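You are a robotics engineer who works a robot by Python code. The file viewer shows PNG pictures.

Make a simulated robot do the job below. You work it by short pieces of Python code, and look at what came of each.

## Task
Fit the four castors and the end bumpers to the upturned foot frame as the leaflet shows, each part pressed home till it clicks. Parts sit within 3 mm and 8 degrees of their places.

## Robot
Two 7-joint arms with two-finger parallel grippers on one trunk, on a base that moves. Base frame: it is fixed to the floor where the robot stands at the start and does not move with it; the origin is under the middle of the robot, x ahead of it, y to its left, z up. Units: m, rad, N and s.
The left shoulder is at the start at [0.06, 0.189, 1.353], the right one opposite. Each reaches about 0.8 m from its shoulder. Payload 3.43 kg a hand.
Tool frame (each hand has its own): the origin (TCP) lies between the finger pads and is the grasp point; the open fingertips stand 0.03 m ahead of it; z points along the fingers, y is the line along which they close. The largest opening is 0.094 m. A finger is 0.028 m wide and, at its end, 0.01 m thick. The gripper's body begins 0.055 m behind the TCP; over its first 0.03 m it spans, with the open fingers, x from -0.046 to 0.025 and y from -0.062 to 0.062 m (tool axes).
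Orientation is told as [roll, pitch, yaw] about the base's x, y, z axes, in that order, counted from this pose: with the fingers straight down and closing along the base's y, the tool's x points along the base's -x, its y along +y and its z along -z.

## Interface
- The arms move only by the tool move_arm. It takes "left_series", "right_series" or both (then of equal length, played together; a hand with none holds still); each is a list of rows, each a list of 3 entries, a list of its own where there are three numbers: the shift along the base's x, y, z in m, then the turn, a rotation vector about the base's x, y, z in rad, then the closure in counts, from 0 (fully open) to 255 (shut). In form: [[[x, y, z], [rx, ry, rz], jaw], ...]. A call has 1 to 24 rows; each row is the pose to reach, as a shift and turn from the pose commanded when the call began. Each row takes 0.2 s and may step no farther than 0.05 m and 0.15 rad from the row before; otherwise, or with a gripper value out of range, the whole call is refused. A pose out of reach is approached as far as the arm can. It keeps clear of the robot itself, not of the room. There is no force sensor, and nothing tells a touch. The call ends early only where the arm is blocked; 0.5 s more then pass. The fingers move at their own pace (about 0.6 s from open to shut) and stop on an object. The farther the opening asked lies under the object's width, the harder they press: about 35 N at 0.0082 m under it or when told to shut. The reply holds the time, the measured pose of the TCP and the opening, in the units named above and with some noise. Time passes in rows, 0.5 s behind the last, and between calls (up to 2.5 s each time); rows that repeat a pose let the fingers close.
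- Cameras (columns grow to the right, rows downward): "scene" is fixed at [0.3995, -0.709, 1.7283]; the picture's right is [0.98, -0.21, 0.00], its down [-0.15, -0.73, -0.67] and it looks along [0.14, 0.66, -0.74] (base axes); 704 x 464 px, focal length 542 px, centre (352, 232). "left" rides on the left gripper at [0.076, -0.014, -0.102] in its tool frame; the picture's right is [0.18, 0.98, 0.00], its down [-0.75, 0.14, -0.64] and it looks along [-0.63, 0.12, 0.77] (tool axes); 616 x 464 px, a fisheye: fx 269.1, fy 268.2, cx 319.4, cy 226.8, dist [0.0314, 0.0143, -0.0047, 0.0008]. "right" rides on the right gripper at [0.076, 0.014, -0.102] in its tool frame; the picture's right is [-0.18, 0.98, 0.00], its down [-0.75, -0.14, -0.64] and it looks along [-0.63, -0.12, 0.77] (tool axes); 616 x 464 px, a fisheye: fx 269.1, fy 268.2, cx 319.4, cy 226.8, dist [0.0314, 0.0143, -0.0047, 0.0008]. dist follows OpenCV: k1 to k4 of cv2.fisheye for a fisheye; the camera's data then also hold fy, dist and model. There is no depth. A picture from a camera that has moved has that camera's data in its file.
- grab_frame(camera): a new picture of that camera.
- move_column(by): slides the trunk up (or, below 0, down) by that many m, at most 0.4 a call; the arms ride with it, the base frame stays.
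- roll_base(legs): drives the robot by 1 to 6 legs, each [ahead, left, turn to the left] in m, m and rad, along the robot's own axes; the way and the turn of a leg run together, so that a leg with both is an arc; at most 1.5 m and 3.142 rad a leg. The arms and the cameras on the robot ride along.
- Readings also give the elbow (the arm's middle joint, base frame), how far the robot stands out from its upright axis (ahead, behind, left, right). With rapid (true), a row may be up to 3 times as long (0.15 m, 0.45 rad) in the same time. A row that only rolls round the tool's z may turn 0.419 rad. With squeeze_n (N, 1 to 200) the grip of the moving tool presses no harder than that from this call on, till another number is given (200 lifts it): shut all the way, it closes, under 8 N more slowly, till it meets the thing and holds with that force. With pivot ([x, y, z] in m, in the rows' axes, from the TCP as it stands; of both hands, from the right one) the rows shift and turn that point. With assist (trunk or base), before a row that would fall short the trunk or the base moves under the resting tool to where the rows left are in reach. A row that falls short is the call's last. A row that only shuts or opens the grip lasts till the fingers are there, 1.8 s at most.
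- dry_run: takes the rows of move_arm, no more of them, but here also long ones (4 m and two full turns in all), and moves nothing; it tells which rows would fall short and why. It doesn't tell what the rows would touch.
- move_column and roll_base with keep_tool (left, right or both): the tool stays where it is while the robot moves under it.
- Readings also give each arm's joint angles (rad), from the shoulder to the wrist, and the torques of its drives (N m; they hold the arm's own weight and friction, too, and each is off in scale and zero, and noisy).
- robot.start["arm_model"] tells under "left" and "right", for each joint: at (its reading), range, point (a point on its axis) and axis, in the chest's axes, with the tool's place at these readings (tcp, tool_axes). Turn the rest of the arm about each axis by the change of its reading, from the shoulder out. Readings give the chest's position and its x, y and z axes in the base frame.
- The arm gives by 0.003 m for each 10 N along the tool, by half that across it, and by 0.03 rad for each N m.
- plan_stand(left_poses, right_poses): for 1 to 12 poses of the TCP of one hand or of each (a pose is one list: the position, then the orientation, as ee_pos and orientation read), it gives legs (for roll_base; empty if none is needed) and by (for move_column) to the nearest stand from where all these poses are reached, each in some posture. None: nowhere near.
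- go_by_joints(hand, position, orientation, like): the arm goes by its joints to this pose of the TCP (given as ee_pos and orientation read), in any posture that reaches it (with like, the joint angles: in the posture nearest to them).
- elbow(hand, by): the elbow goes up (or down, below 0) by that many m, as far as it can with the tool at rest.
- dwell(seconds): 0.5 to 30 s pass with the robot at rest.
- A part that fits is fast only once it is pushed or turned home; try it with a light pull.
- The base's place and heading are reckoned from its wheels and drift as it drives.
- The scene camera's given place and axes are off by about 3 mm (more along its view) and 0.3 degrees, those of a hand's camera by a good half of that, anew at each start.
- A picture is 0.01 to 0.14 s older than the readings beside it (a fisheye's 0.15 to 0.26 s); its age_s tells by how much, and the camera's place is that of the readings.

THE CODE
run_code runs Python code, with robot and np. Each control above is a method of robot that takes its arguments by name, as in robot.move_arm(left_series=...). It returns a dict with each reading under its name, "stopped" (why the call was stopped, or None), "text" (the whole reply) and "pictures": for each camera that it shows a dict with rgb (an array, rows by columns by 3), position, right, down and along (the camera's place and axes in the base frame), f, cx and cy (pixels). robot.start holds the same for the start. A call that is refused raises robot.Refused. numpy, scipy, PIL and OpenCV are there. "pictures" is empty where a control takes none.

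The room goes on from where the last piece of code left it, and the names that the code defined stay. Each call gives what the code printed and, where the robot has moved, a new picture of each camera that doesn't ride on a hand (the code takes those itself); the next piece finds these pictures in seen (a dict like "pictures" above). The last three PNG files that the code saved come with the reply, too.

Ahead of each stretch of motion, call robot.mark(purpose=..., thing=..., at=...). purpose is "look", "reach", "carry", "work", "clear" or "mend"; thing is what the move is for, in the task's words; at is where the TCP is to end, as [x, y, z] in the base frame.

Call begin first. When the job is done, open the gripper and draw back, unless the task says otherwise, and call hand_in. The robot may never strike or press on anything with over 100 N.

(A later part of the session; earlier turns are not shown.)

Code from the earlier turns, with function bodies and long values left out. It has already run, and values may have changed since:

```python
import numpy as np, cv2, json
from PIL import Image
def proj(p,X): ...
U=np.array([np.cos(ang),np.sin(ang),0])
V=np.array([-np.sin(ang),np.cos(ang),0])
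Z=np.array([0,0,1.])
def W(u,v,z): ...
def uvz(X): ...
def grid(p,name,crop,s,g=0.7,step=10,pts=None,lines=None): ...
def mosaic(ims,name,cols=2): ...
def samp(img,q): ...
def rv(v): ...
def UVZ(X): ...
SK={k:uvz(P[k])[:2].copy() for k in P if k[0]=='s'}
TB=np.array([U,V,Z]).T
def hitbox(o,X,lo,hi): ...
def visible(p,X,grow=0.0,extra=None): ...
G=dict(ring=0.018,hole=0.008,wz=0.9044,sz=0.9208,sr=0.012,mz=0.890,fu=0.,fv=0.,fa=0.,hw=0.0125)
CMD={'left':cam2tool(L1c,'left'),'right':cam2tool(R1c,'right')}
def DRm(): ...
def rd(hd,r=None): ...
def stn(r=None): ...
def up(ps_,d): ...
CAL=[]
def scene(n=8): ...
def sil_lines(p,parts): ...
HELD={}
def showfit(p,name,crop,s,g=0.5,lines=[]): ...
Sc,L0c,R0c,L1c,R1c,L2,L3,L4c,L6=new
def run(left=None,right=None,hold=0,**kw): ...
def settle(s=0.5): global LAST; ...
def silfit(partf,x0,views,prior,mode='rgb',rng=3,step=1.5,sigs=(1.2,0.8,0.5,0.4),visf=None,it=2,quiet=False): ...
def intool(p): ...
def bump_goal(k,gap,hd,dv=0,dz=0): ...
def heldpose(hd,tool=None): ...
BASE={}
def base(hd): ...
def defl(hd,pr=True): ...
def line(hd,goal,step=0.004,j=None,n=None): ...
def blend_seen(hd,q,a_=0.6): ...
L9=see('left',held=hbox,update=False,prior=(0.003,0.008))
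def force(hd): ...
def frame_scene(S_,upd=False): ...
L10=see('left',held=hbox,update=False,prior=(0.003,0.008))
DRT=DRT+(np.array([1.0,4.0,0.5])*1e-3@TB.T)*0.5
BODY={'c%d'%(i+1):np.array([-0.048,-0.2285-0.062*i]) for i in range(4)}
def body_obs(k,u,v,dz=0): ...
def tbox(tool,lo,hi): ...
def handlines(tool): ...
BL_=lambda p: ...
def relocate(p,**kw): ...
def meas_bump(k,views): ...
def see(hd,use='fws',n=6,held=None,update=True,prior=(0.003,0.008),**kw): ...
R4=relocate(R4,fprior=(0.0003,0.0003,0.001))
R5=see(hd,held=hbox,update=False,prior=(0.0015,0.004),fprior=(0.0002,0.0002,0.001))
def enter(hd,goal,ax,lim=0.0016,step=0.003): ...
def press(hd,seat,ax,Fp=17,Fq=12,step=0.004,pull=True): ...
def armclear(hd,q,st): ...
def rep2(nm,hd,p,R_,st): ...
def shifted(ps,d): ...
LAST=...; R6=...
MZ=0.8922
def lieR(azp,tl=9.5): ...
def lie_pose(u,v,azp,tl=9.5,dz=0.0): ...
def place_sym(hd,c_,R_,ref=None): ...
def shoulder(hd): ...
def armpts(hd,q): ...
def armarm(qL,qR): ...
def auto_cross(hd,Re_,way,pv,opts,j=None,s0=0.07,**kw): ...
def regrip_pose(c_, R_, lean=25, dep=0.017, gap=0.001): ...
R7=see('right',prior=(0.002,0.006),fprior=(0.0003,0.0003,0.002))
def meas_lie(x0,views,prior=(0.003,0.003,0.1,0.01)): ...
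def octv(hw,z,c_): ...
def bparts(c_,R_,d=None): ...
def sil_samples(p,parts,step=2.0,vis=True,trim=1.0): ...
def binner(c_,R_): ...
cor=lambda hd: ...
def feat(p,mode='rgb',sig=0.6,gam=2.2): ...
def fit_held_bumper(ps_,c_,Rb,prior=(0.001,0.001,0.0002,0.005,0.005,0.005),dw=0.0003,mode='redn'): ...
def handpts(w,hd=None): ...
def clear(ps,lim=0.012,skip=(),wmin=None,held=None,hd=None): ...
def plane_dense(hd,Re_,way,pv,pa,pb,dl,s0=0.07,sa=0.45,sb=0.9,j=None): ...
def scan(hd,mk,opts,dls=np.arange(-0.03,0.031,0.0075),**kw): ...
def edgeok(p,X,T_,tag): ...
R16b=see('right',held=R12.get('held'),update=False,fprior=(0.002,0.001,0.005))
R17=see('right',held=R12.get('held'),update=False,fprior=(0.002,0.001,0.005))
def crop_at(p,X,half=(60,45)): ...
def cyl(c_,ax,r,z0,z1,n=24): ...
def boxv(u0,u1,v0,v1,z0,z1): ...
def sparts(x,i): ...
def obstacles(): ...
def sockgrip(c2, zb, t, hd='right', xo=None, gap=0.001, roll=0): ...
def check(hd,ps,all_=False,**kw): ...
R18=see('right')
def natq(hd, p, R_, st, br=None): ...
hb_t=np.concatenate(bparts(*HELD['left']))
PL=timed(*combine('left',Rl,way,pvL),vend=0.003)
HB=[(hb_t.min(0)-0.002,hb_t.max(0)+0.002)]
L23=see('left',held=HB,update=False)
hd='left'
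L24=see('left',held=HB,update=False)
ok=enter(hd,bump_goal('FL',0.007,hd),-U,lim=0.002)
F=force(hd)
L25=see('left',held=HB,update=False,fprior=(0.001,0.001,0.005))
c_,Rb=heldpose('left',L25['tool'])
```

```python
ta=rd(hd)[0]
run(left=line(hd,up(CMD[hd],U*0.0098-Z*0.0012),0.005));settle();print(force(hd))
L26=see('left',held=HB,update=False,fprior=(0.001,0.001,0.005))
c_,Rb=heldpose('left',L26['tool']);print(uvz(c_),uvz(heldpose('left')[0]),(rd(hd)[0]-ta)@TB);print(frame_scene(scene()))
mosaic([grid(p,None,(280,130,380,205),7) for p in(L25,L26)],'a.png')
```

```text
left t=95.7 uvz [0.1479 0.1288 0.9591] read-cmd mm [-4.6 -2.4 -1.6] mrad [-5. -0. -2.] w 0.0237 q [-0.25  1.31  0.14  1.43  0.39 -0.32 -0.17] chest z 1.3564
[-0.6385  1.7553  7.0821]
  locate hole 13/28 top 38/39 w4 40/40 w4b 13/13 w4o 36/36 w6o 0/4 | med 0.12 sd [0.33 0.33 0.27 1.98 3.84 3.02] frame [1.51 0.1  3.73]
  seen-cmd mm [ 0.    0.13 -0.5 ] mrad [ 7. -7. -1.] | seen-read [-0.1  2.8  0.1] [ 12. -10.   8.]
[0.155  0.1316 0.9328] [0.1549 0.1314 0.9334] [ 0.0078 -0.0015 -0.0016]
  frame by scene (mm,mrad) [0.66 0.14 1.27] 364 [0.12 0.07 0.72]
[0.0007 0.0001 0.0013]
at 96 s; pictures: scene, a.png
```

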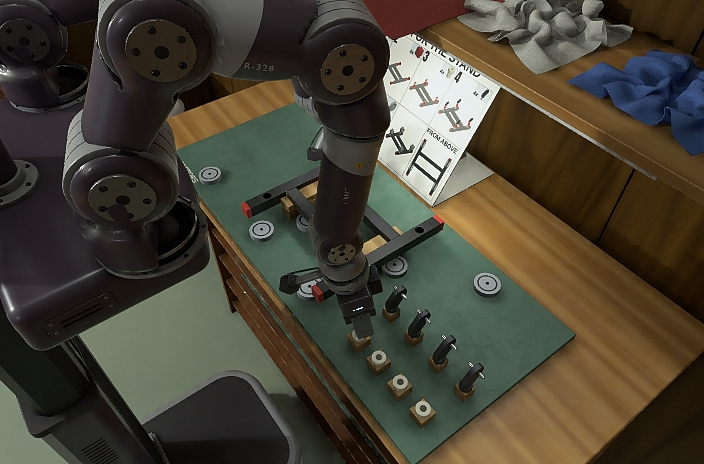

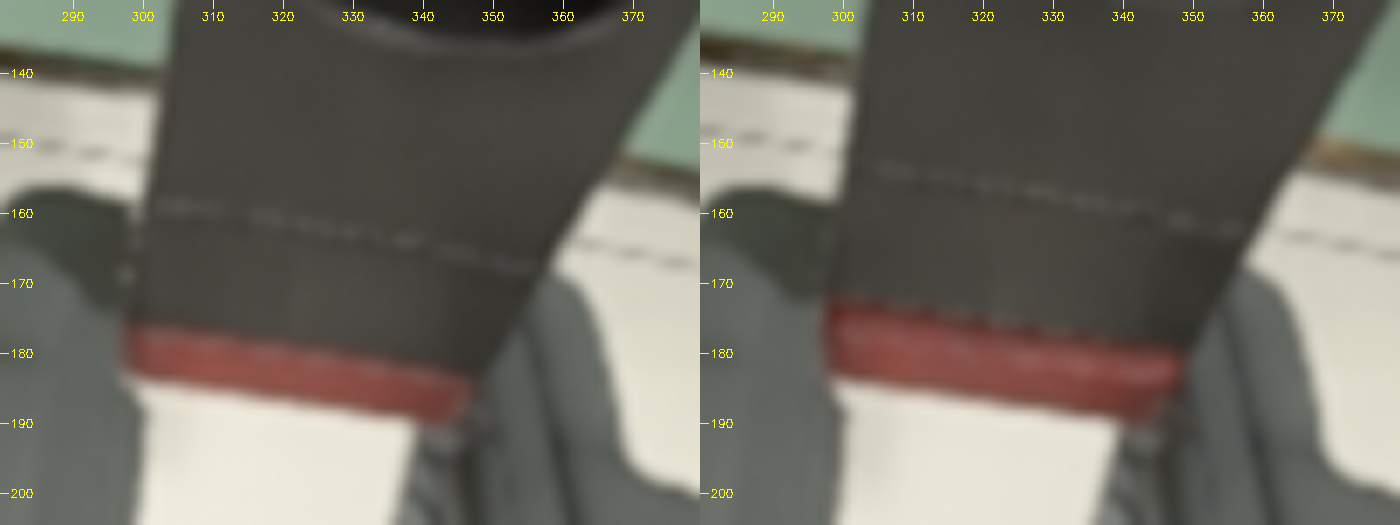

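```python
def prof(p,v,u0=0.118,u1=0.16,z=0.945,dv=0.006):
    us=np.arange(u0,u1,0.00025);img=np.asarray(p['rgb'],float);out=[]
    for u in us:
        X=np.array([W(u,v+d,z) for d in np.linspace(-dv,dv,9)]);out.append(samp(img,proj(p,X)).mean(0))
    return us,np.array(out)
def plot(curves,name,w=1200,h=260):
    ims=[]
    for t,(us,c_) in curves:
        a=np.full((h,w,3),255,np.uint8);fx=lambda u:int((u-us[0])/(us[-1]-us[0])*(w-1))
        for u in np.arange(np.ceil(us[0]*500)/500,us[-1],0.002): cv2.line(a,(fx(u),0),(fx(u),h),(220,220,220),1);cv2.putText(a,'%.0f'%(u*1e3),(fx(u)-10,h-4),0,0.35,(0,0,0),1)
        for k,col in enumerate(((255,0,0),(0,160,0),(0,0,255))): cv2.polylines(a,[np.array([[fx(u),h-int(x/255*h)] for u,x in zip(us,c_[:,k])])],False,col,1,cv2.LINE_AA)
        cv2.putText(a,t,(5,15),0,0.5,(0,0,0),1);ims.append(a)
    Image.fromarray(np.concatenate(ims)).save(name)
plot([('R16b',prof(R16b,-0.131)),('R17',prof(R17,-0.13)),('L25',prof(L25,0.131)),('L26',prof(L26,0.131))],'a.png')
print(LAST['left_joint torques'],BASE['left'][2])
```

```text
[0.5, -20.68, -11.07, -4.32, -0.12, -1.78, 0.02] [ -0.35 -17.15  -9.03  -3.09  -0.05  -0.68  -0.01]
at 96 s; pictures: a.png
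```

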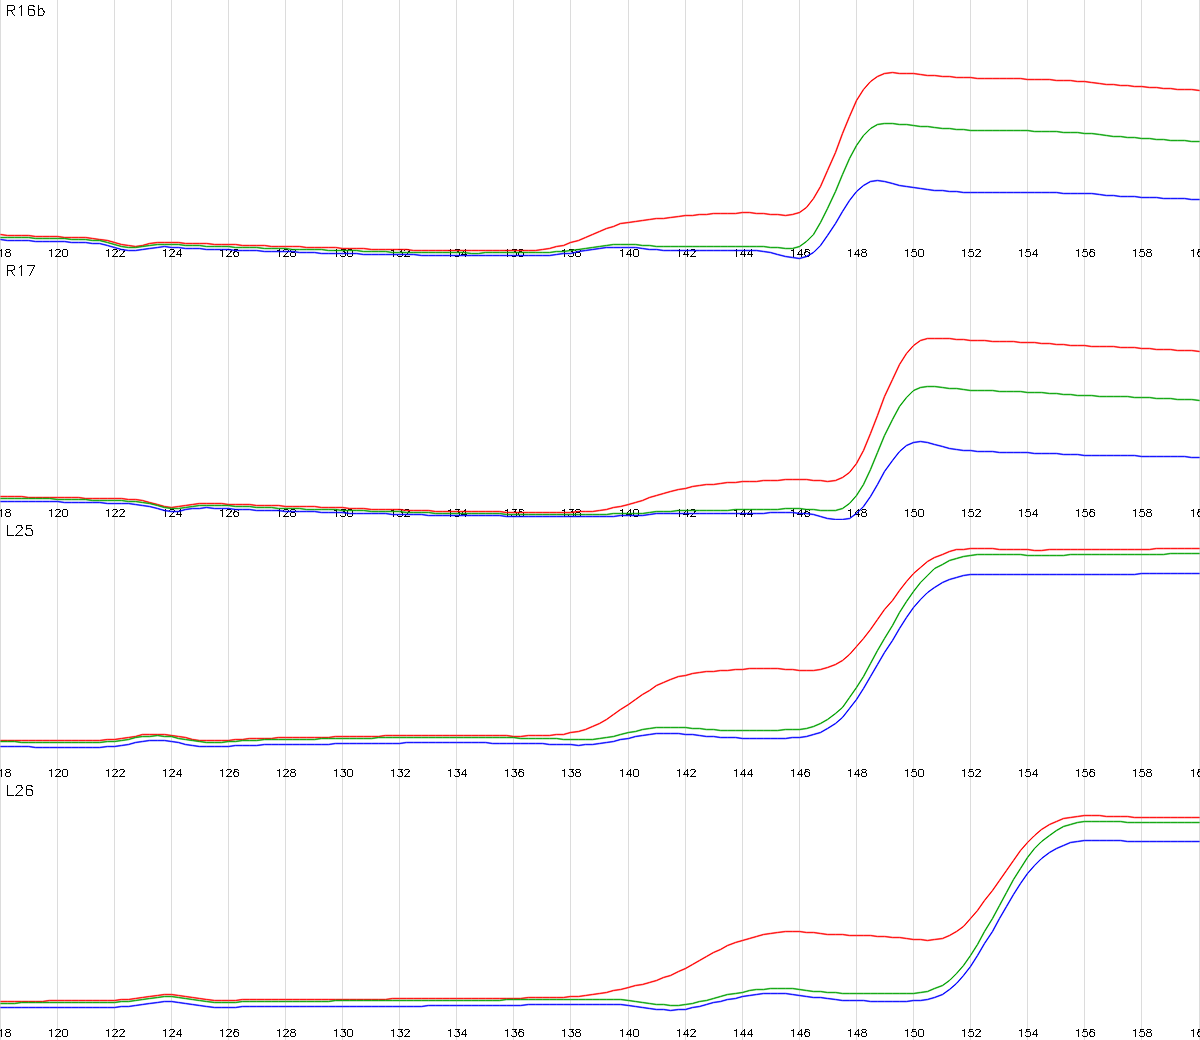

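```python
robot.mark(purpose='mend',thing='end bumper',at=bump_goal('FL',0,hd)[0].tolist())
G['fu'],G['fv'],G['fa']=0.0008,0.0003,0.002
blend_seen('left',L26,0.7)
run(left=line(hd,bump_goal('FL',0.0135,hd),0.005));settle()
L27=see('left',held=HB,update=False)
c_,Rb=heldpose('left',L27['tool']);print(uvz(c_),np.round(Rb.T@TB,3));print(uvz(heldpose('left',bump_goal('FL',0.0132,'left'))[0]))
ims=[]
for p in(L23,L24,L27):
    q_=intool(p);ims.append(grid(q_,None,(285,145,365,200),7,lines=sil_lines(q_,bparts(*HELD['left']))))
mosaic(ims+[ims[0]*0],'a.png')
```

```text
left t=97.0 uvz [0.1607 0.1281 0.964 ] read-cmd mm [-0.9 -2.3  3.8] mrad [-7. -0. -2.] w 0.0237 q [-0.25  1.33  0.11  1.39  0.44 -0.29 -0.22] chest z 1.3571
  locate end 10/10 hole 16/27 top 19/19 w4 40/40 w4b 12/12 w4o 36/36 w6o 4/4 | med 0.08 sd [0.2  0.31 0.16 2.05 2.67 2.02] frame [ 1.05  0.43 -0.17]
  seen-cmd mm [-0.83 -0.32  2.18] mrad [-2. -4. -0.] | seen-read [ 0.5  2.2 -1.1] [ 3. -4.  3.]
[0.1632 0.1303 0.935 ] [[-0.004  0.002  1.   ]
 [-0.002  1.    -0.002]
 [-1.    -0.002 -0.004]]
[0.1643 0.1304 0.9329]
at 97 s; pictures: scene, a.png
```

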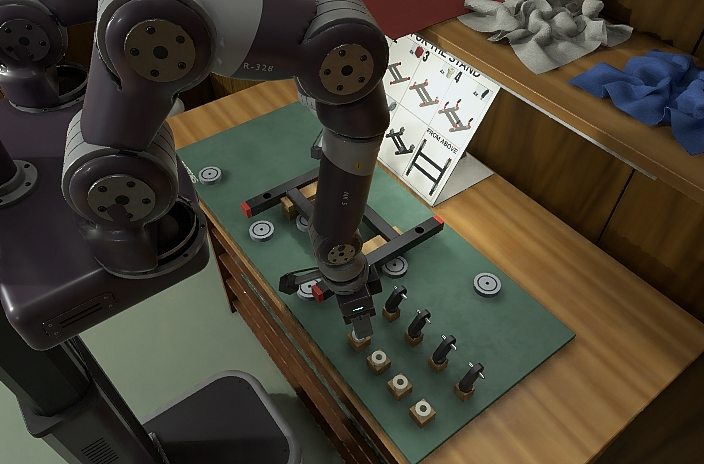

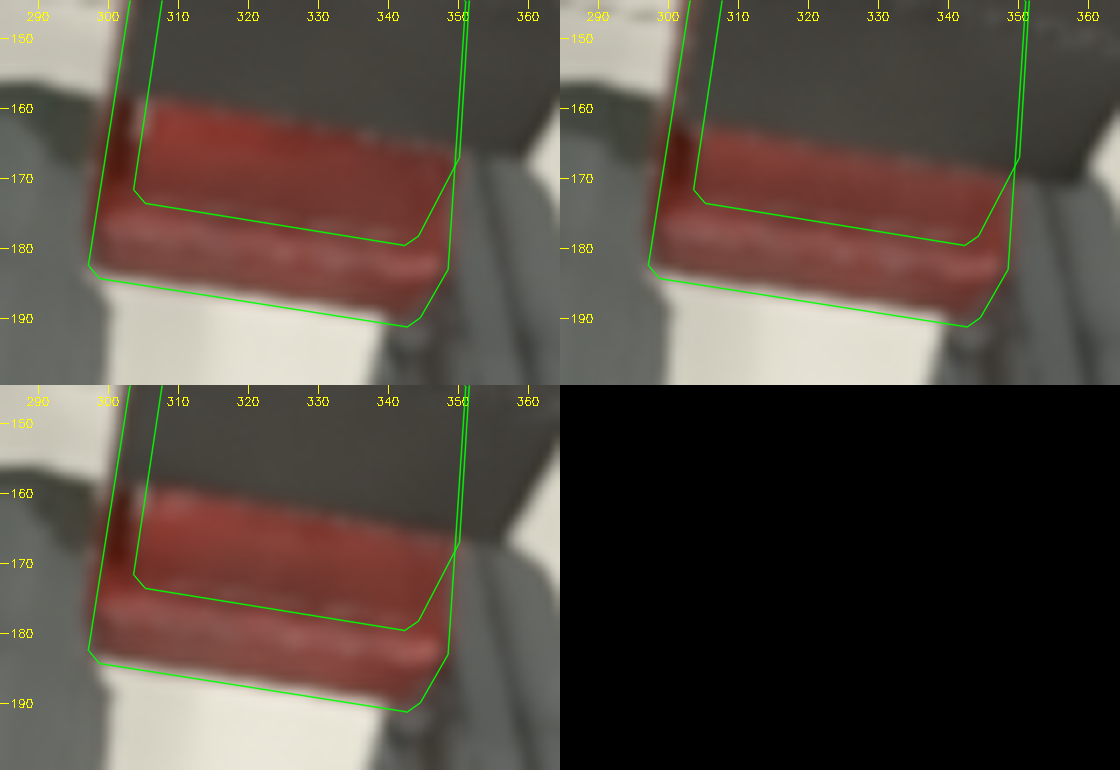

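```python
robot.mark(purpose='work',thing='end bumper',at=bump_goal('FL',0,hd)[0].tolist())
base(hd)
run(left=[(*bump_goal('FL',gp,hd,dz=dz),255) for gp,dz in((0.0125,-0.0012),(0.0095,-0.0008),(0.006,-0.0005))]);defl(hd);print(force(hd));print(LAST['left_joint torques'])
settle();L28=see('left',held=HB,update=False)
c_,Rb=heldpose('left',L28['tool']);print(uvz(c_),uvz(heldpose('left')[0]))
```

```text
left t=98.5 uvz [0.1542 0.1284 0.9607] read-cmd mm [-0.4 -1.8  1. ] mrad [-3.  1. -2.] w 0.0237 q [-0.25  1.32  0.13  1.41  0.42 -0.31 -0.2 ] chest z 1.357
   defl uvz mm [ 1.   0.7 -2.3] mrad [2. 0. 1.] w 0.0237 dtau [-0.4 -0.5 -0.7 -0.3  0.   0.1  0. ]
[ 0.1656 -0.8131  0.7856]
[-0.96, -17.86, -9.45, -3.13, -0.06, -0.7, 0.02]
  locate end 10/10 hole 18/28 top 22/28 w4 40/40 w4b 12/12 w4o 36/36 w6o 4/4 | med 0.08 sd [0.21 0.31 0.16 2.02 2.58 1.99] frame [ 1.07  0.65 -1.31]
  seen-cmd mm [ 0.01 -0.11  0.99] mrad [-2. -3.  1.] | seen-read [ 0.5  1.8 -0. ] [ 1. -3.  3.]
[0.1571 0.1303 0.9334] [0.1571 0.1304 0.9324]
at 99 s; pictures: scene
```

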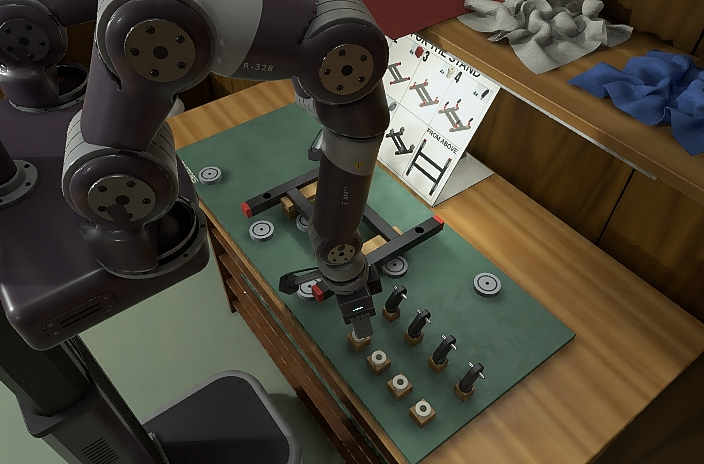

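```python
def turn(ps_,pt,w): return (pt+rv(w)@(ps_[0]-pt),rv(w)@ps_[1])
base(hd);g=bump_goal('FL',-0.0088,hd,dz=-0.0005);g=turn(g,heldpose(hd,g)[0],V*0.014)
run(left=line(hd,g,0.004));defl(hd);print(force(hd))
settle();L29=see('left',held=HB,update=False,fprior=(0.001,0.001,0.005))
c_,Rb=heldpose('left',L29['tool']);print(uvz(c_),uvz(heldpose('left')[0]));print(frame_scene(scene()))
plot([('L25',prof(L25,0.131)),('L29',prof(L29,0.131))],'a.png');mosaic([grid(p,None,(280,130,380,205),7) for p in(L25,L29)],'b.png')
```

```text
left t=100.1 uvz [0.1468 0.1291 0.9609] read-cmd mm [ 6.4 -1.2  1.1] mrad [ -7. -16.  -1.] w 0.0237 q [-0.26  1.29  0.16  1.45  0.37 -0.35 -0.14] chest z 1.3574
   defl uvz mm [7.  0.7 0.2] mrad [ -3. -17.   1.] w 0.0237 dtau [-3.   2.9  4.4  4.5 -0.1  2.  -0.1]
[-13.5345  -2.9364   4.0673]
  locate top 23/23 w4 40/40 w4b 13/13 w4o 36/36 xtop 4/4 | med 0.12 sd [0.39 0.33 0.48 3.57 4.26 3.01] frame [  5.12   2.2  -12.56]
  seen-cmd mm [ 5.57 -0.03  0.85] mrad [  1. -20. -13.] | seen-read [-1.2  1.4 -0.6] [  7.  -2. -13.]
[0.1481 0.1306 0.933 ] [0.1424 0.1305 0.9324]
  frame by scene (mm,mrad) [0.41 0.21 3.99] 303 [0.15 0.08 0.89]
[0.0004 0.0002 0.004 ]
at 101 s; pictures: scene, a.png, b.png
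```

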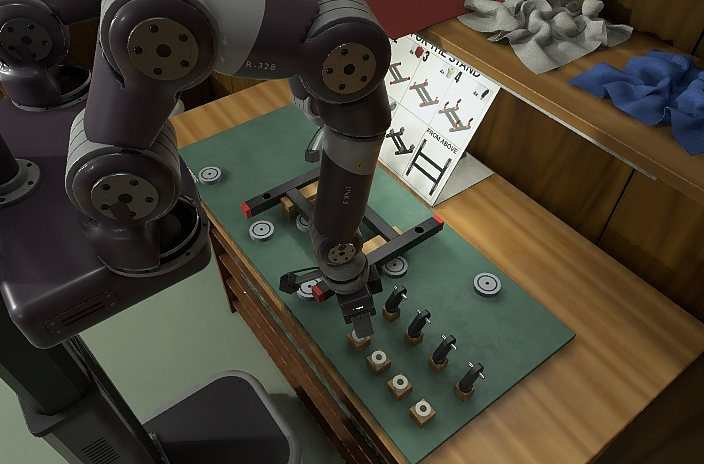

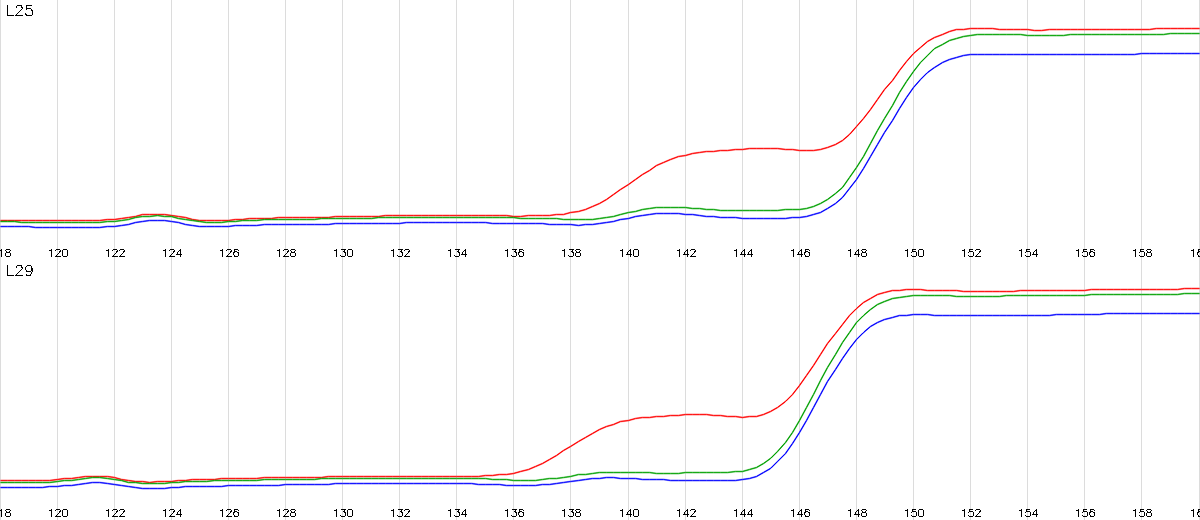

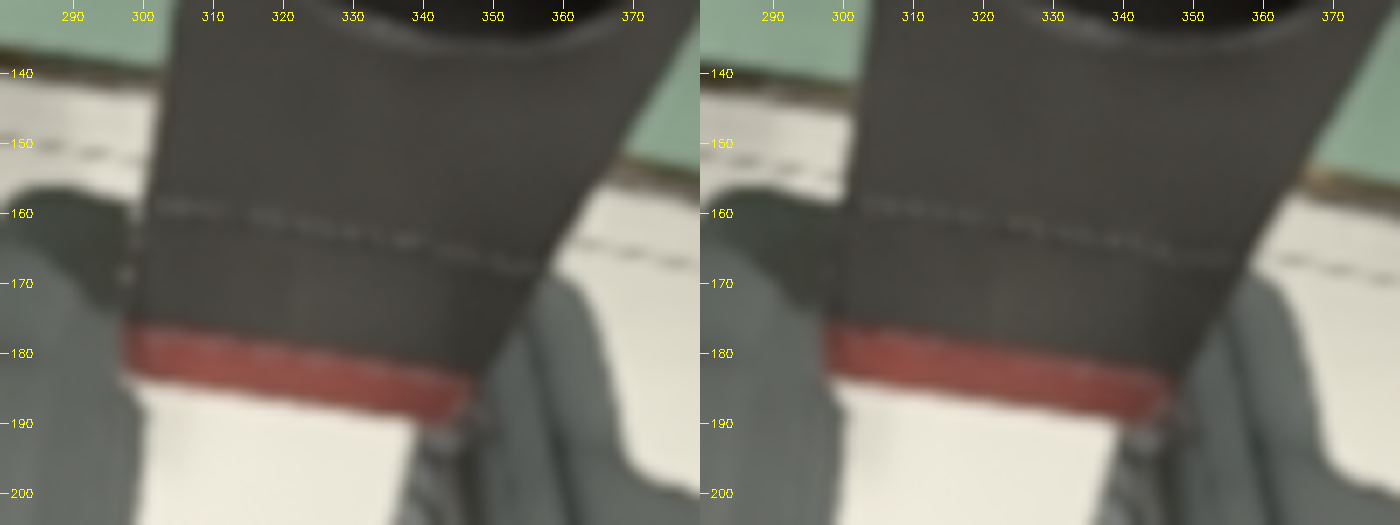

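```python
g=bump_goal('FL',-0.0135,hd,dz=-0.0007);
G['fu'],G['fv'],G['fa']=0.0008,0.0004,0.003
g=turn(up(CMD[hd],-U*0.0045),heldpose(hd)[0],V*0.008)
run(left=line(hd,g,0.003));defl(hd);print(force(hd))
settle();L30=see('left',held=HB,update=False,fprior=(0.0005,0.0005,0.003),prior=(0.006,0.015))
c_,Rb=heldpose('left',L30['tool']);print(uvz(c_),uvz(heldpose('left')[0]));print(frame_scene(scene()))
plot([('L29',prof(L29,0.131)),('L30',prof(L30,0.131))],'a.png');mosaic([grid(p,None,(280,130,380,205),7) for p in(L29,L30)],'b.png')
```

```text
left t=101.3 uvz [0.1462 0.129  0.9623] read-cmd mm [10.1 -1.2  2.5] mrad [ -6. -20.   3.] w 0.0237 q [-0.26  1.28  0.16  1.46  0.38 -0.35 -0.15] chest z 1.3579
   defl uvz mm [10.7  0.6  1.5] mrad [ -2. -21.   5.] w 0.0237 dtau [-4.4  5.5  7.5  7.9 -0.1  3.6  0. ]
[-22.4995  -3.8836   5.7913]
  locate top 23/23 w4 11/20 w4b 1/4 w4o 8/23 | med 0.20 sd [0.69 0.9  1.56 9.8  7.85 4.52] frame [0.8  0.23 1.76]
  seen-cmd mm [ 1.48 -1.17  4.32] mrad [-10.  -9.   9.] | seen-read [-8.8  0.3  1.2] [-3. 14.  7.]
[0.1395 0.1291 0.9367] [0.1379 0.1305 0.9324]
  frame by scene (mm,mrad) [-0.01  0.42  9.58] 375 [0.11 0.07 0.71]
[-0.      0.0004  0.0096]
at 102 s; pictures: scene, a.png, b.png
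```

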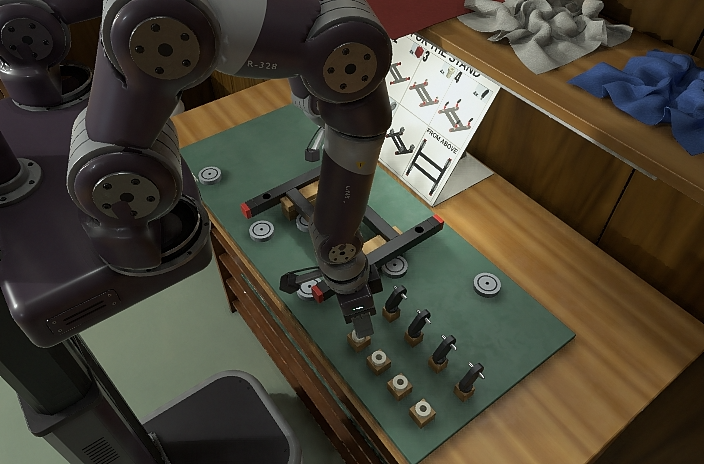

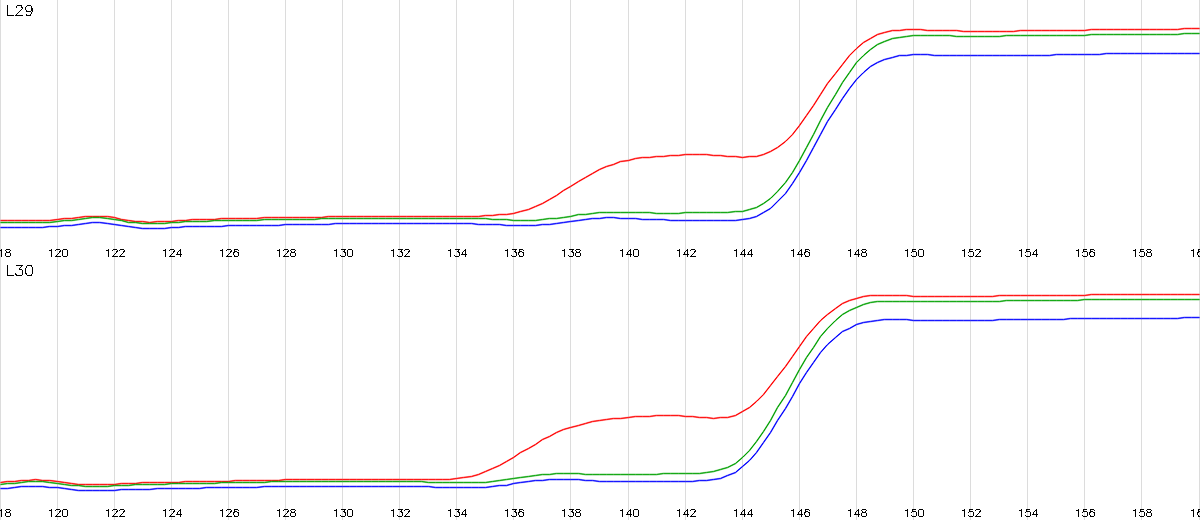

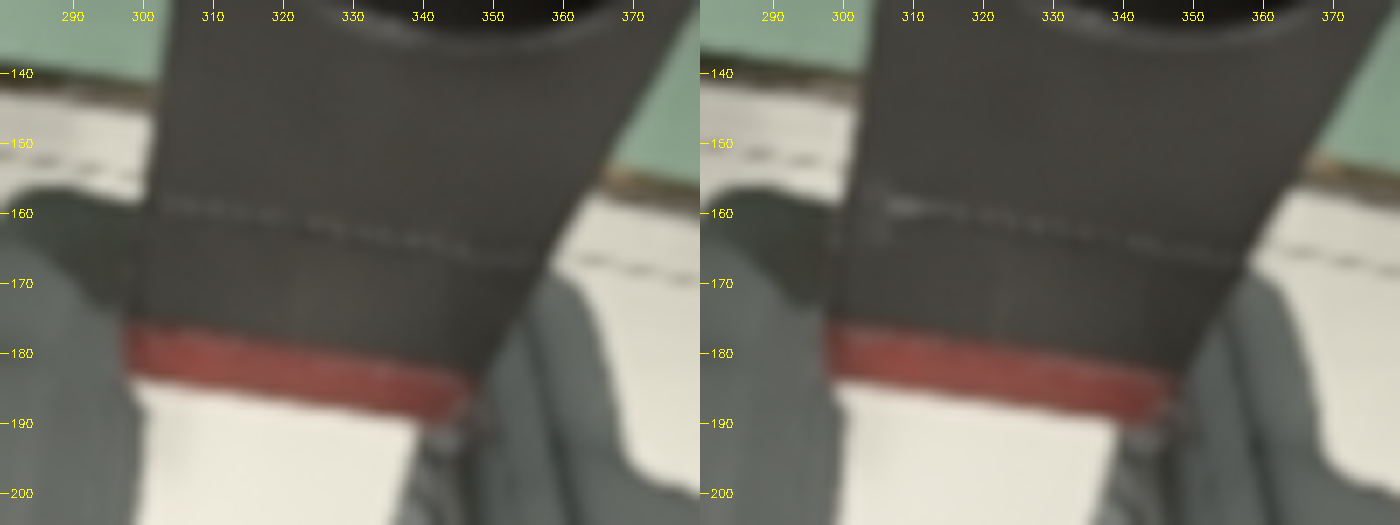

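```python
G['fu'],G['fv'],G['fa']=0.0005,0.0004,0.004
g=bump_goal('FL',0.0055,hd,dz=-0.002)
run(left=line(hd,g,0.006));defl(hd);print(force(hd));settle()
CM=CMD[hd];CMD[hd]=bump_goal('FL',0.002,hd);L31=see('left',held=HB,update=False,fprior=(0.0007,0.0007,0.004));CMD[hd]=CM
c_,Rb=heldpose('left',L31['tool']);print(uvz(c_),uvz(heldpose('left')[0]));print(frame_scene(scene()))
mosaic([grid(p,None,(280,130,380,205),7) for p in(L30,L31)],'b.png')
```

```text
left t=103.0 uvz [0.1464 0.1279 0.9603] read-cmd mm [-6.6 -2.9  2.1] mrad [-7. 11. -7.] w 0.0238 q [-0.25  1.31  0.14  1.42  0.4  -0.31 -0.18] chest z 1.3571
   defl uvz mm [-6.1 -1.   1.1] mrad [-3. 10. -5.] w 0.0238 dtau [ 2.2 -0.9 -1.6 -1.6  0.1 -1.   0. ]
[ 5.6941  3.0325 -1.8356]
  locate hole 17/28 top 23/23 w4 40/40 w4b 13/14 w4o 36/36 w6o 4/4 | med 0.08 sd [0.33 0.31 0.28 2.16 4.15 2.13] frame [ 0.99 -0.21 -1.11]
  seen-cmd mm [-1.   -1.14  0.21] mrad [-5.  3. -3.] | seen-read [2.2 1.8 0.2] [  2. -10.   4.]
[0.151  0.1299 0.9331] [0.1555 0.131  0.9309]
  frame by scene (mm,mrad) [ 0.07 -0.34 -3.19] 370 [0.11 0.07 0.71]
[ 0.0001 -0.0003 -0.0032]
at 103 s; pictures: scene, b.png
```

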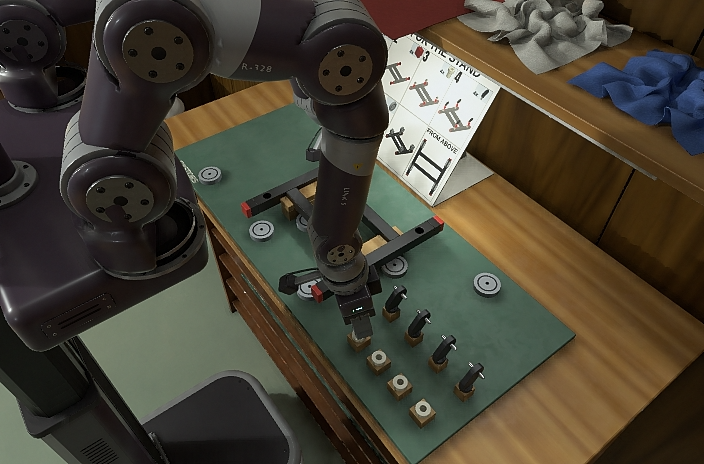

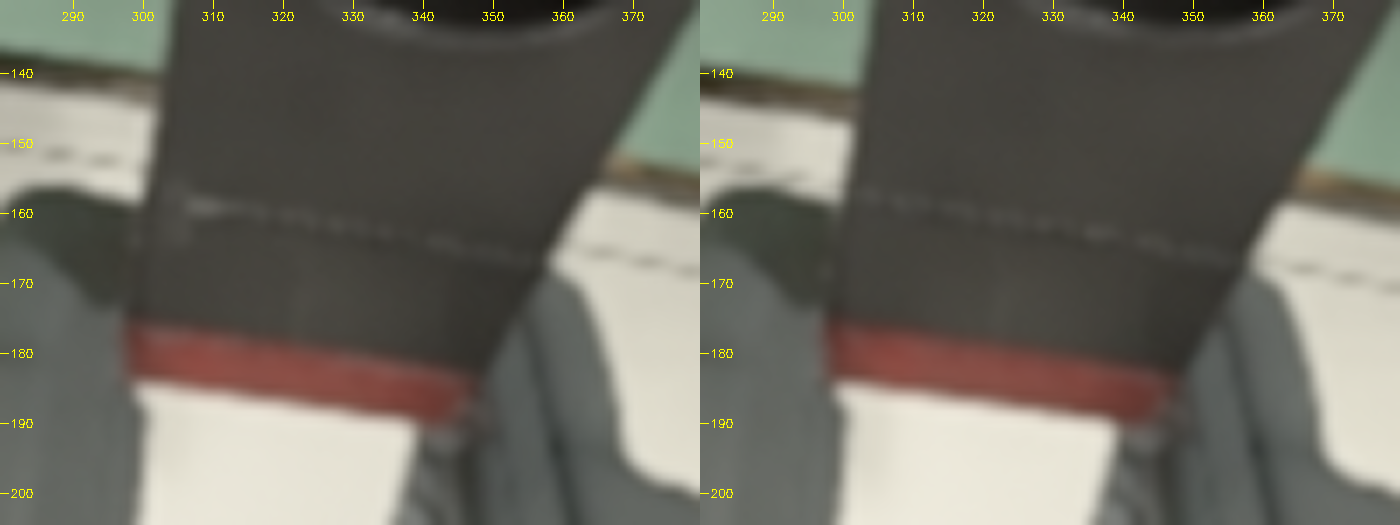

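```python
print(force(hd));defl(hd)
for nm in ('S3','S4','S5','S6','S7','S8','S9','S10'):
    print(nm,end=' ');frame_scene(globals()[nm])
for c_ in CAL[-32:]:
    print(c_['hd'],uvz(c_['cam'][0]),uvz(DRm()@c_['read'][0]+DRT))
mosaic([grid(p,None,(270,100,390,200),6) for p in(L9,L10)],'a.png');grid(R18,'b.png',(420,30,520,130),9);
```

```text
[ 6.7417  1.7954 -2.2965]
   defl uvz mm [-6.1 -1.   1.1] mrad [-3. 12. -5.] w 0.0238 dtau [ 1.7 -1.4 -1.7 -2.3  0.1 -1.1 -0. ]
S3   frame by scene (mm,mrad) [ 0.06 -0.   -2.76] 280 [0.1  0.09 0.77]
S4   frame by scene (mm,mrad) [-0.35  0.21  0.82] 279 [0.11 0.09 0.78]
S5   frame by scene (mm,mrad) [-0.38  0.26  2.92] 322 [0.09 0.1  0.83]
S6   frame by scene (mm,mrad) [-0.25  0.13  2.58] 620 [0.07 0.06 0.54]
S7   frame by scene (mm,mrad) [-0.26  0.13  2.69] 612 [0.07 0.06 0.55]
S8   frame by scene (mm,mrad) [0.13 0.22 4.92] 601 [0.07 0.06 0.55]
S9   frame by scene (mm,mrad) [-0.21 -0.01  2.5 ] 603 [0.07 0.06 0.55]
S10   frame by scene (mm,mrad) [-0.46 -0.22  1.47] 564 [0.07 0.06 0.57]
right [-0.1974 -0.1138  1.0757] [-0.0894 -0.1591  1.0163]
left [-0.1396  0.0053  1.0596] [-0.1077  0.0054  0.9374]
left [-0.1403  0.0038  1.0542] [-0.1081  0.0034  0.932 ]
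right [-0.1975 -0.1149  1.0759] [-0.0895 -0.1602  1.0162]
left [-0.1649  0.2608  0.9687] [-0.0434  0.229   0.9615]
right [-0.2326  0.0675  1.0243] [-0.1261  0.0127  0.9731]
right [-0.2215  0.0588  0.9945] [-0.1182  0.0063  0.9333]
right [-0.2211  0.0592  0.995 ] [-0.1199  0.007   0.9334]
left [-0.1517  0.2522  0.9397] [-0.0284  0.2215  0.934 ]
right [ 0.0537 -0.1178  1.0354] [ 0.1675 -0.1332  0.9747]
right [ 0.0478 -0.1166  1.0212] [ 0.1607 -0.1304  0.9577]
right [ 0.0476 -0.117   1.021 ] [ 0.1607 -0.1304  0.9577]
right [ 0.0479 -0.1166  1.0225] [ 0.1601 -0.1315  0.9596]
right [ 0.0429 -0.1175  1.0227] [ 0.1572 -0.1307  0.9616]
right [ 0.0361 -0.118   1.022 ] [ 0.1483 -0.1313  0.9622]
right [ 0.0358 -0.1179  1.0213] [ 0.1483 -0.1311  0.9626]
right [ 0.038  -0.1169  1.0227] [ 0.1512 -0.1305  0.9605]
right [-0.2126 -0.1844  1.0682] [-0.1296 -0.2341  0.9785]
left [-0.0865  0.208   1.054 ] [-0.0538  0.2187  0.9337]
left [-0.0862  0.2083  1.0542] [-0.0536  0.2189  0.934 ]
left [-0.1772  0.2117  0.9969] [-0.0662  0.2186  0.9388]
left [-0.2027  0.2123  0.9395] [-0.0765  0.2194  0.9343]
left [-0.2021  0.2119  0.9374] [-0.0767  0.2186  0.9326]
left [0.046  0.1177 1.0017] [0.1641 0.13   0.9605]
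left [0.0423 0.1173 1.0021] [0.1595 0.1299 0.9601]
left [0.0284 0.1173 0.9998] [0.1446 0.1299 0.9616]
left [0.0333 0.1183 1.0011] [0.1524 0.1283 0.96  ]
left [0.0418 0.1178 1.0039] [0.1602 0.1279 0.9635]
left [0.0357 0.1178 1.0023] [0.1541 0.1283 0.9607]
left [0.0263 0.1199 1.0016] [0.1467 0.129  0.961 ]
left [0.0193 0.1165 1.0076] [0.1462 0.1289 0.9628]
left [0.0299 0.1177 1.0028] [0.1464 0.1279 0.9603]
at 103 s; pictures: a.png, b.png
```

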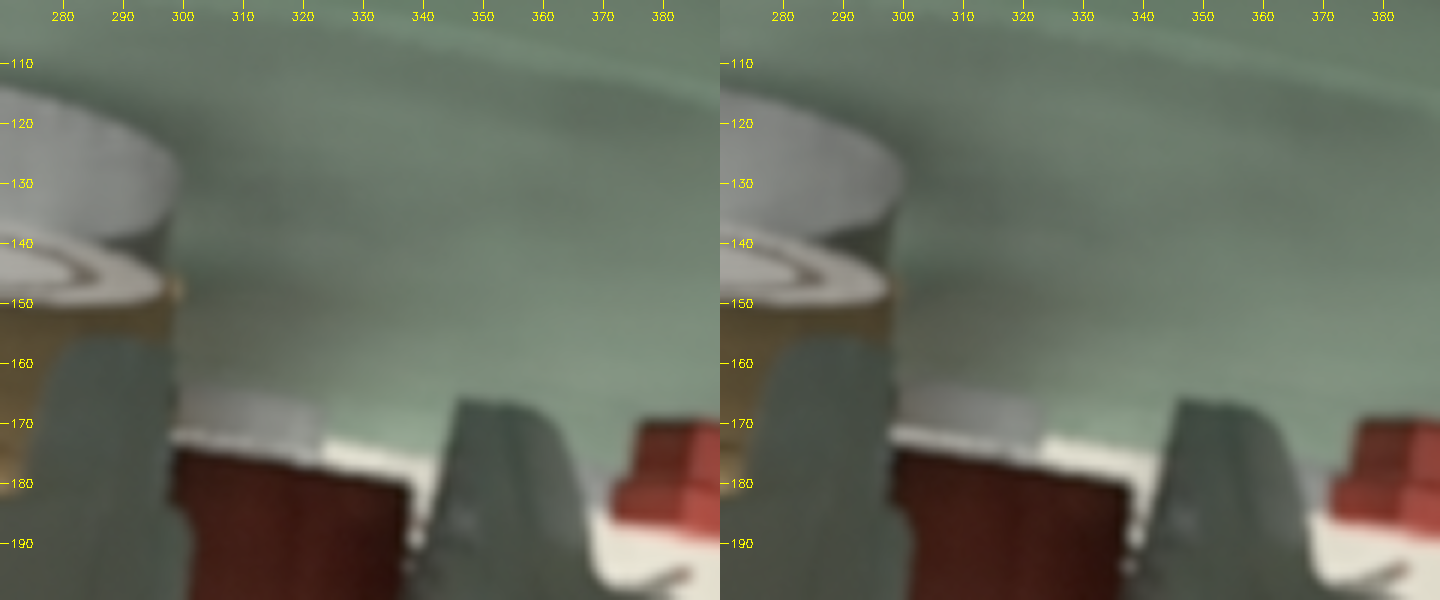

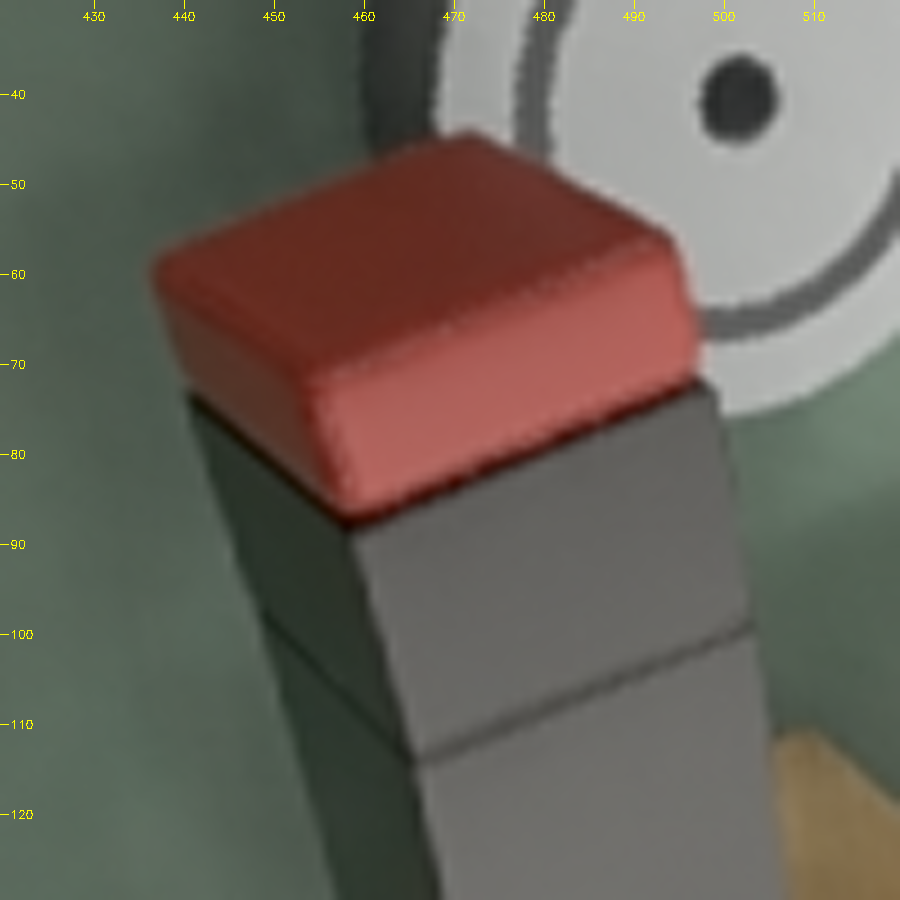

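```python
def rect(p,O,ex,ey,w,h,res=0.00012,g=0.5,tick=0.005,lab=(0,0),gain=1.0):
    xs=np.arange(0,w,res);ys=np.arange(0,h,res)[::-1];X=O+xs[None,:,None]*ex+ys[:,None,None]*ey
    q=proj(p,X.reshape(-1,3)).reshape(len(ys),len(xs),2).astype(np.float32)
    a=cv2.remap(np.asarray(p['rgb'],np.float32),q[...,0],q[...,1],cv2.INTER_CUBIC);a=np.ascontiguousarray(np.clip(255*gain*(np.clip(a,0,255)/255)**g,0,255).astype(np.uint8))
    for x in np.arange(np.ceil(lab[0]/tick)*tick,lab[0]+w,tick):
        X_=int((x-lab[0])/res);cv2.line(a,(X_,0),(X_,8),(255,255,0),1);cv2.putText(a,'%.0f'%(x*1e3),(X_-12,20),0,0.36,(255,255,0),1)
    for y in np.arange(np.ceil(lab[1]/tick)*tick,lab[1]+h,tick):
        Y_=len(ys)-1-int((y-lab[1])/res);cv2.line(a,(0,Y_),(8,Y_),(255,255,0),1);cv2.putText(a,'%.0f'%(y*1e3),(10,Y_+4),0,0.36,(255,255,0),1)
    return a
ims=[]
for p,k in((R7,'c2'),(R7,'c3'),(R5,'c2'),(R4,'c2'),(R6,'c2'),(R4,'c3')):
    v=BODY[k][1]+0.005;ims.append(rect(p,W(-0.07,v,0.9),U,Z,0.058,0.075,res=0.00014,lab=(-0.07,0.9),g=0.45,gain=1.3))
mosaic(ims,'a.png',cols=3)
grid(Sc,'b.png',(370,275,500,410),9,g=0.55);
```

```text
at 103 s; pictures: a.png, b.png
```

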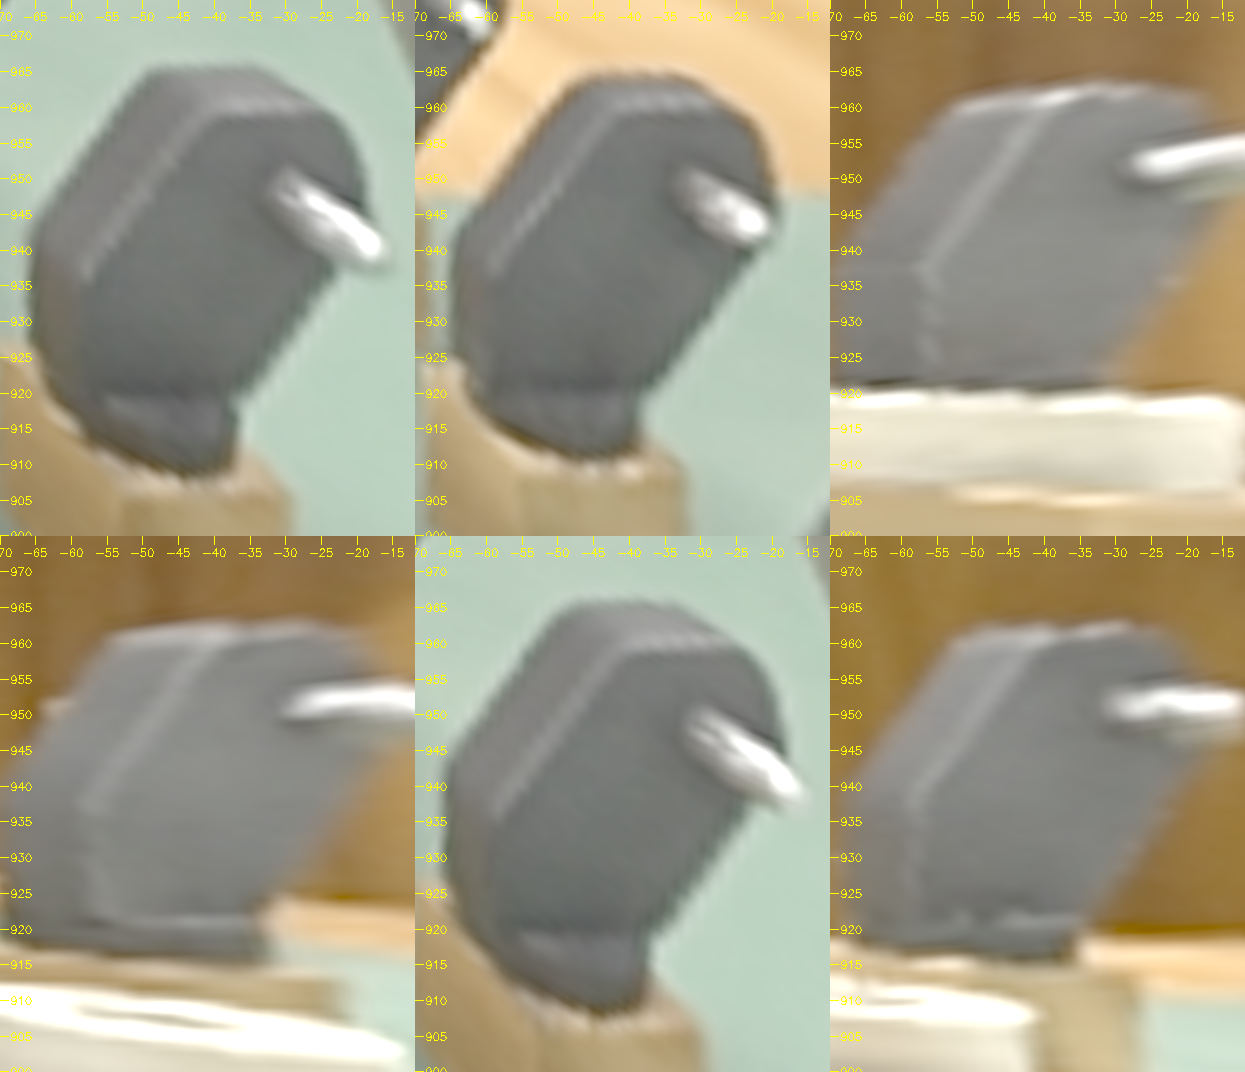

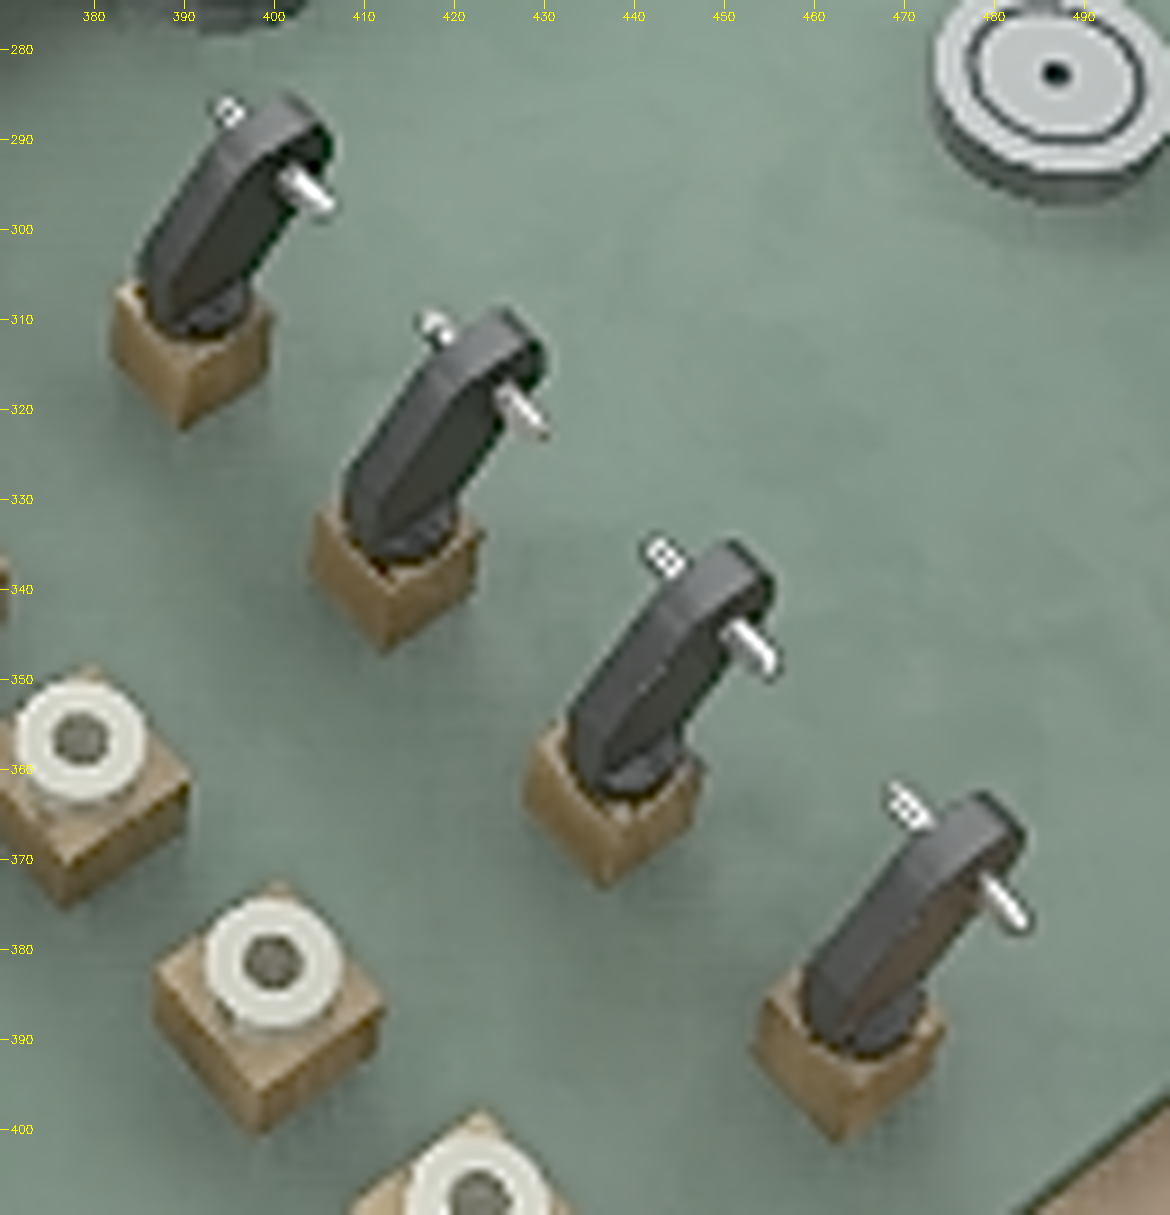

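```python
CB0=dict(u=-0.048,v=-0.2285,dv=-0.062,hh=0.0105,zt=0.916,cr=0.01,ct=0.005,th=0.005,ua=0.016,za=0.035,pr=0.003,pl=0.017,
 a0=-0.010,b0=0.005,a1=-0.011,b1=0.021,a2=0.007,b2=0.045,a3=0.019,b3=0.046,a4=0.026,b4=0.040,a5=0.026,b5=0.028,a6=0.010,b6=0.005)
KB=list(CB0)
def body_parts(c_,R_,d,stem=False):
    # frame: origin at collar underside on the stem axis, x trailing, y axle, z up
    col=cyl(np.zeros(3),[0,0,1],d['cr'],0,d['ct'],20)
    pl=np.array([[d['a%d'%i],s*d['th'],d['b%d'%i]] for i in range(7) for s in(1,-1)])
    pins=[cyl(np.array([d['ua'],0,d['za']]),[0,s,0],d['pr'],d['th'],d['pl'],12) for s in(1,-1)]
    out=[col,pl]+pins
    if stem: out.append(cyl(np.zeros(3),[0,0,1],d.get('sr',0.0045),-d.get('sl',0.02),0,12))
    return [p@R_.T+c_ for p in out]
def allb(x,i):
    d=dict(zip(KB,x));out=[]
    for k in range(4):
        u,v=d['u'],d['v']+k*d['dv'];out+=body_parts(W(u,v,d['zt']),TB@rv([0,0,x[len(KB)+k]]),d)+[boxv(u-d['hh'],u+d['hh'],v-d['hh'],v+d['hh'],MZ,d['zt'])]
    return out
x0=np.r_[[CB0[k] for k in KB],np.zeros(4)];pr=np.r_[[0.0015]*len(KB),[0.02]*4];pr[2]=0.0004
def visS(p,X):
    ok=visible(p,X,0.0005);Y=UVZ(X);oy=uvz(p['position'])
    for k in SK: ok&=~hitbox(oy,Y,[SK[k][0]-0.0155,SK[k][1]-0.0155,0.89],[SK[k][0]+0.0155,SK[k][1]+0.0155,0.9225])
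    return ok
VB=[R4,R5,R6,R7,Sc,R18]
xb=silfit(allb,x0,VB,pr,rng=4,visf=visS,it=3);CB=dict(zip(KB,xb));print({k:round(float(v)*1e3,2) for k,v in CB.items()},np.degrees(xb[-4:]))
mosaic([grid(R7,None,(125,110,295,240),4,g=0.5,lines=sil_lines(R7,allb(xb,0))),grid(R4,None,(100,140,270,270),4,g=0.5,lines=sil_lines(R4,allb(xb,0))),grid(Sc,None,(360,275,496,379),5,g=0.5,lines=sil_lines(Sc,allb(xb,0))),grid(R5,None,(100,140,270,270),4,g=0.5,lines=sil_lines(R5,allb(xb,0)))],'a.png')
```

```text
sil 1230/1288 med 0.16 sd [0.05 0.04 0.03 0.02 0.1  0.13 0.31 0.09 0.19 0.22 0.12 1.5  0.19 1.5  0.17 0.28 0.22 0.19 0.37 0.18 0.38 0.63 0.29 0.4  0.9  1.22 6.51 5.36 6.34 7.42]
{'u': -50.0, 'v': -224.95, 'dv': -62.03, 'hh': 11.44, 'zt': 915.88, 'cr': 10.85, 'ct': 6.17, 'th': 4.65, 'ua': 16.82, 'za': 36.15, 'pr': 1.61, 'pl': 17.0, 'a0': -11.74, 'b0': 4.99, 'a1': -11.88, 'b1': 22.15, 'a2': 5.88, 'b2': 45.73, 'a3': 20.84, 'b3': 46.81, 'a4': 27.04, 'b4': 41.52, 'a5': 29.32, 'b5': 29.8, 'a6': 10.77, 'b6': 4.43} [0.1656 0.5168 0.2086 0.1647]
at 103 s; pictures: a.png
```

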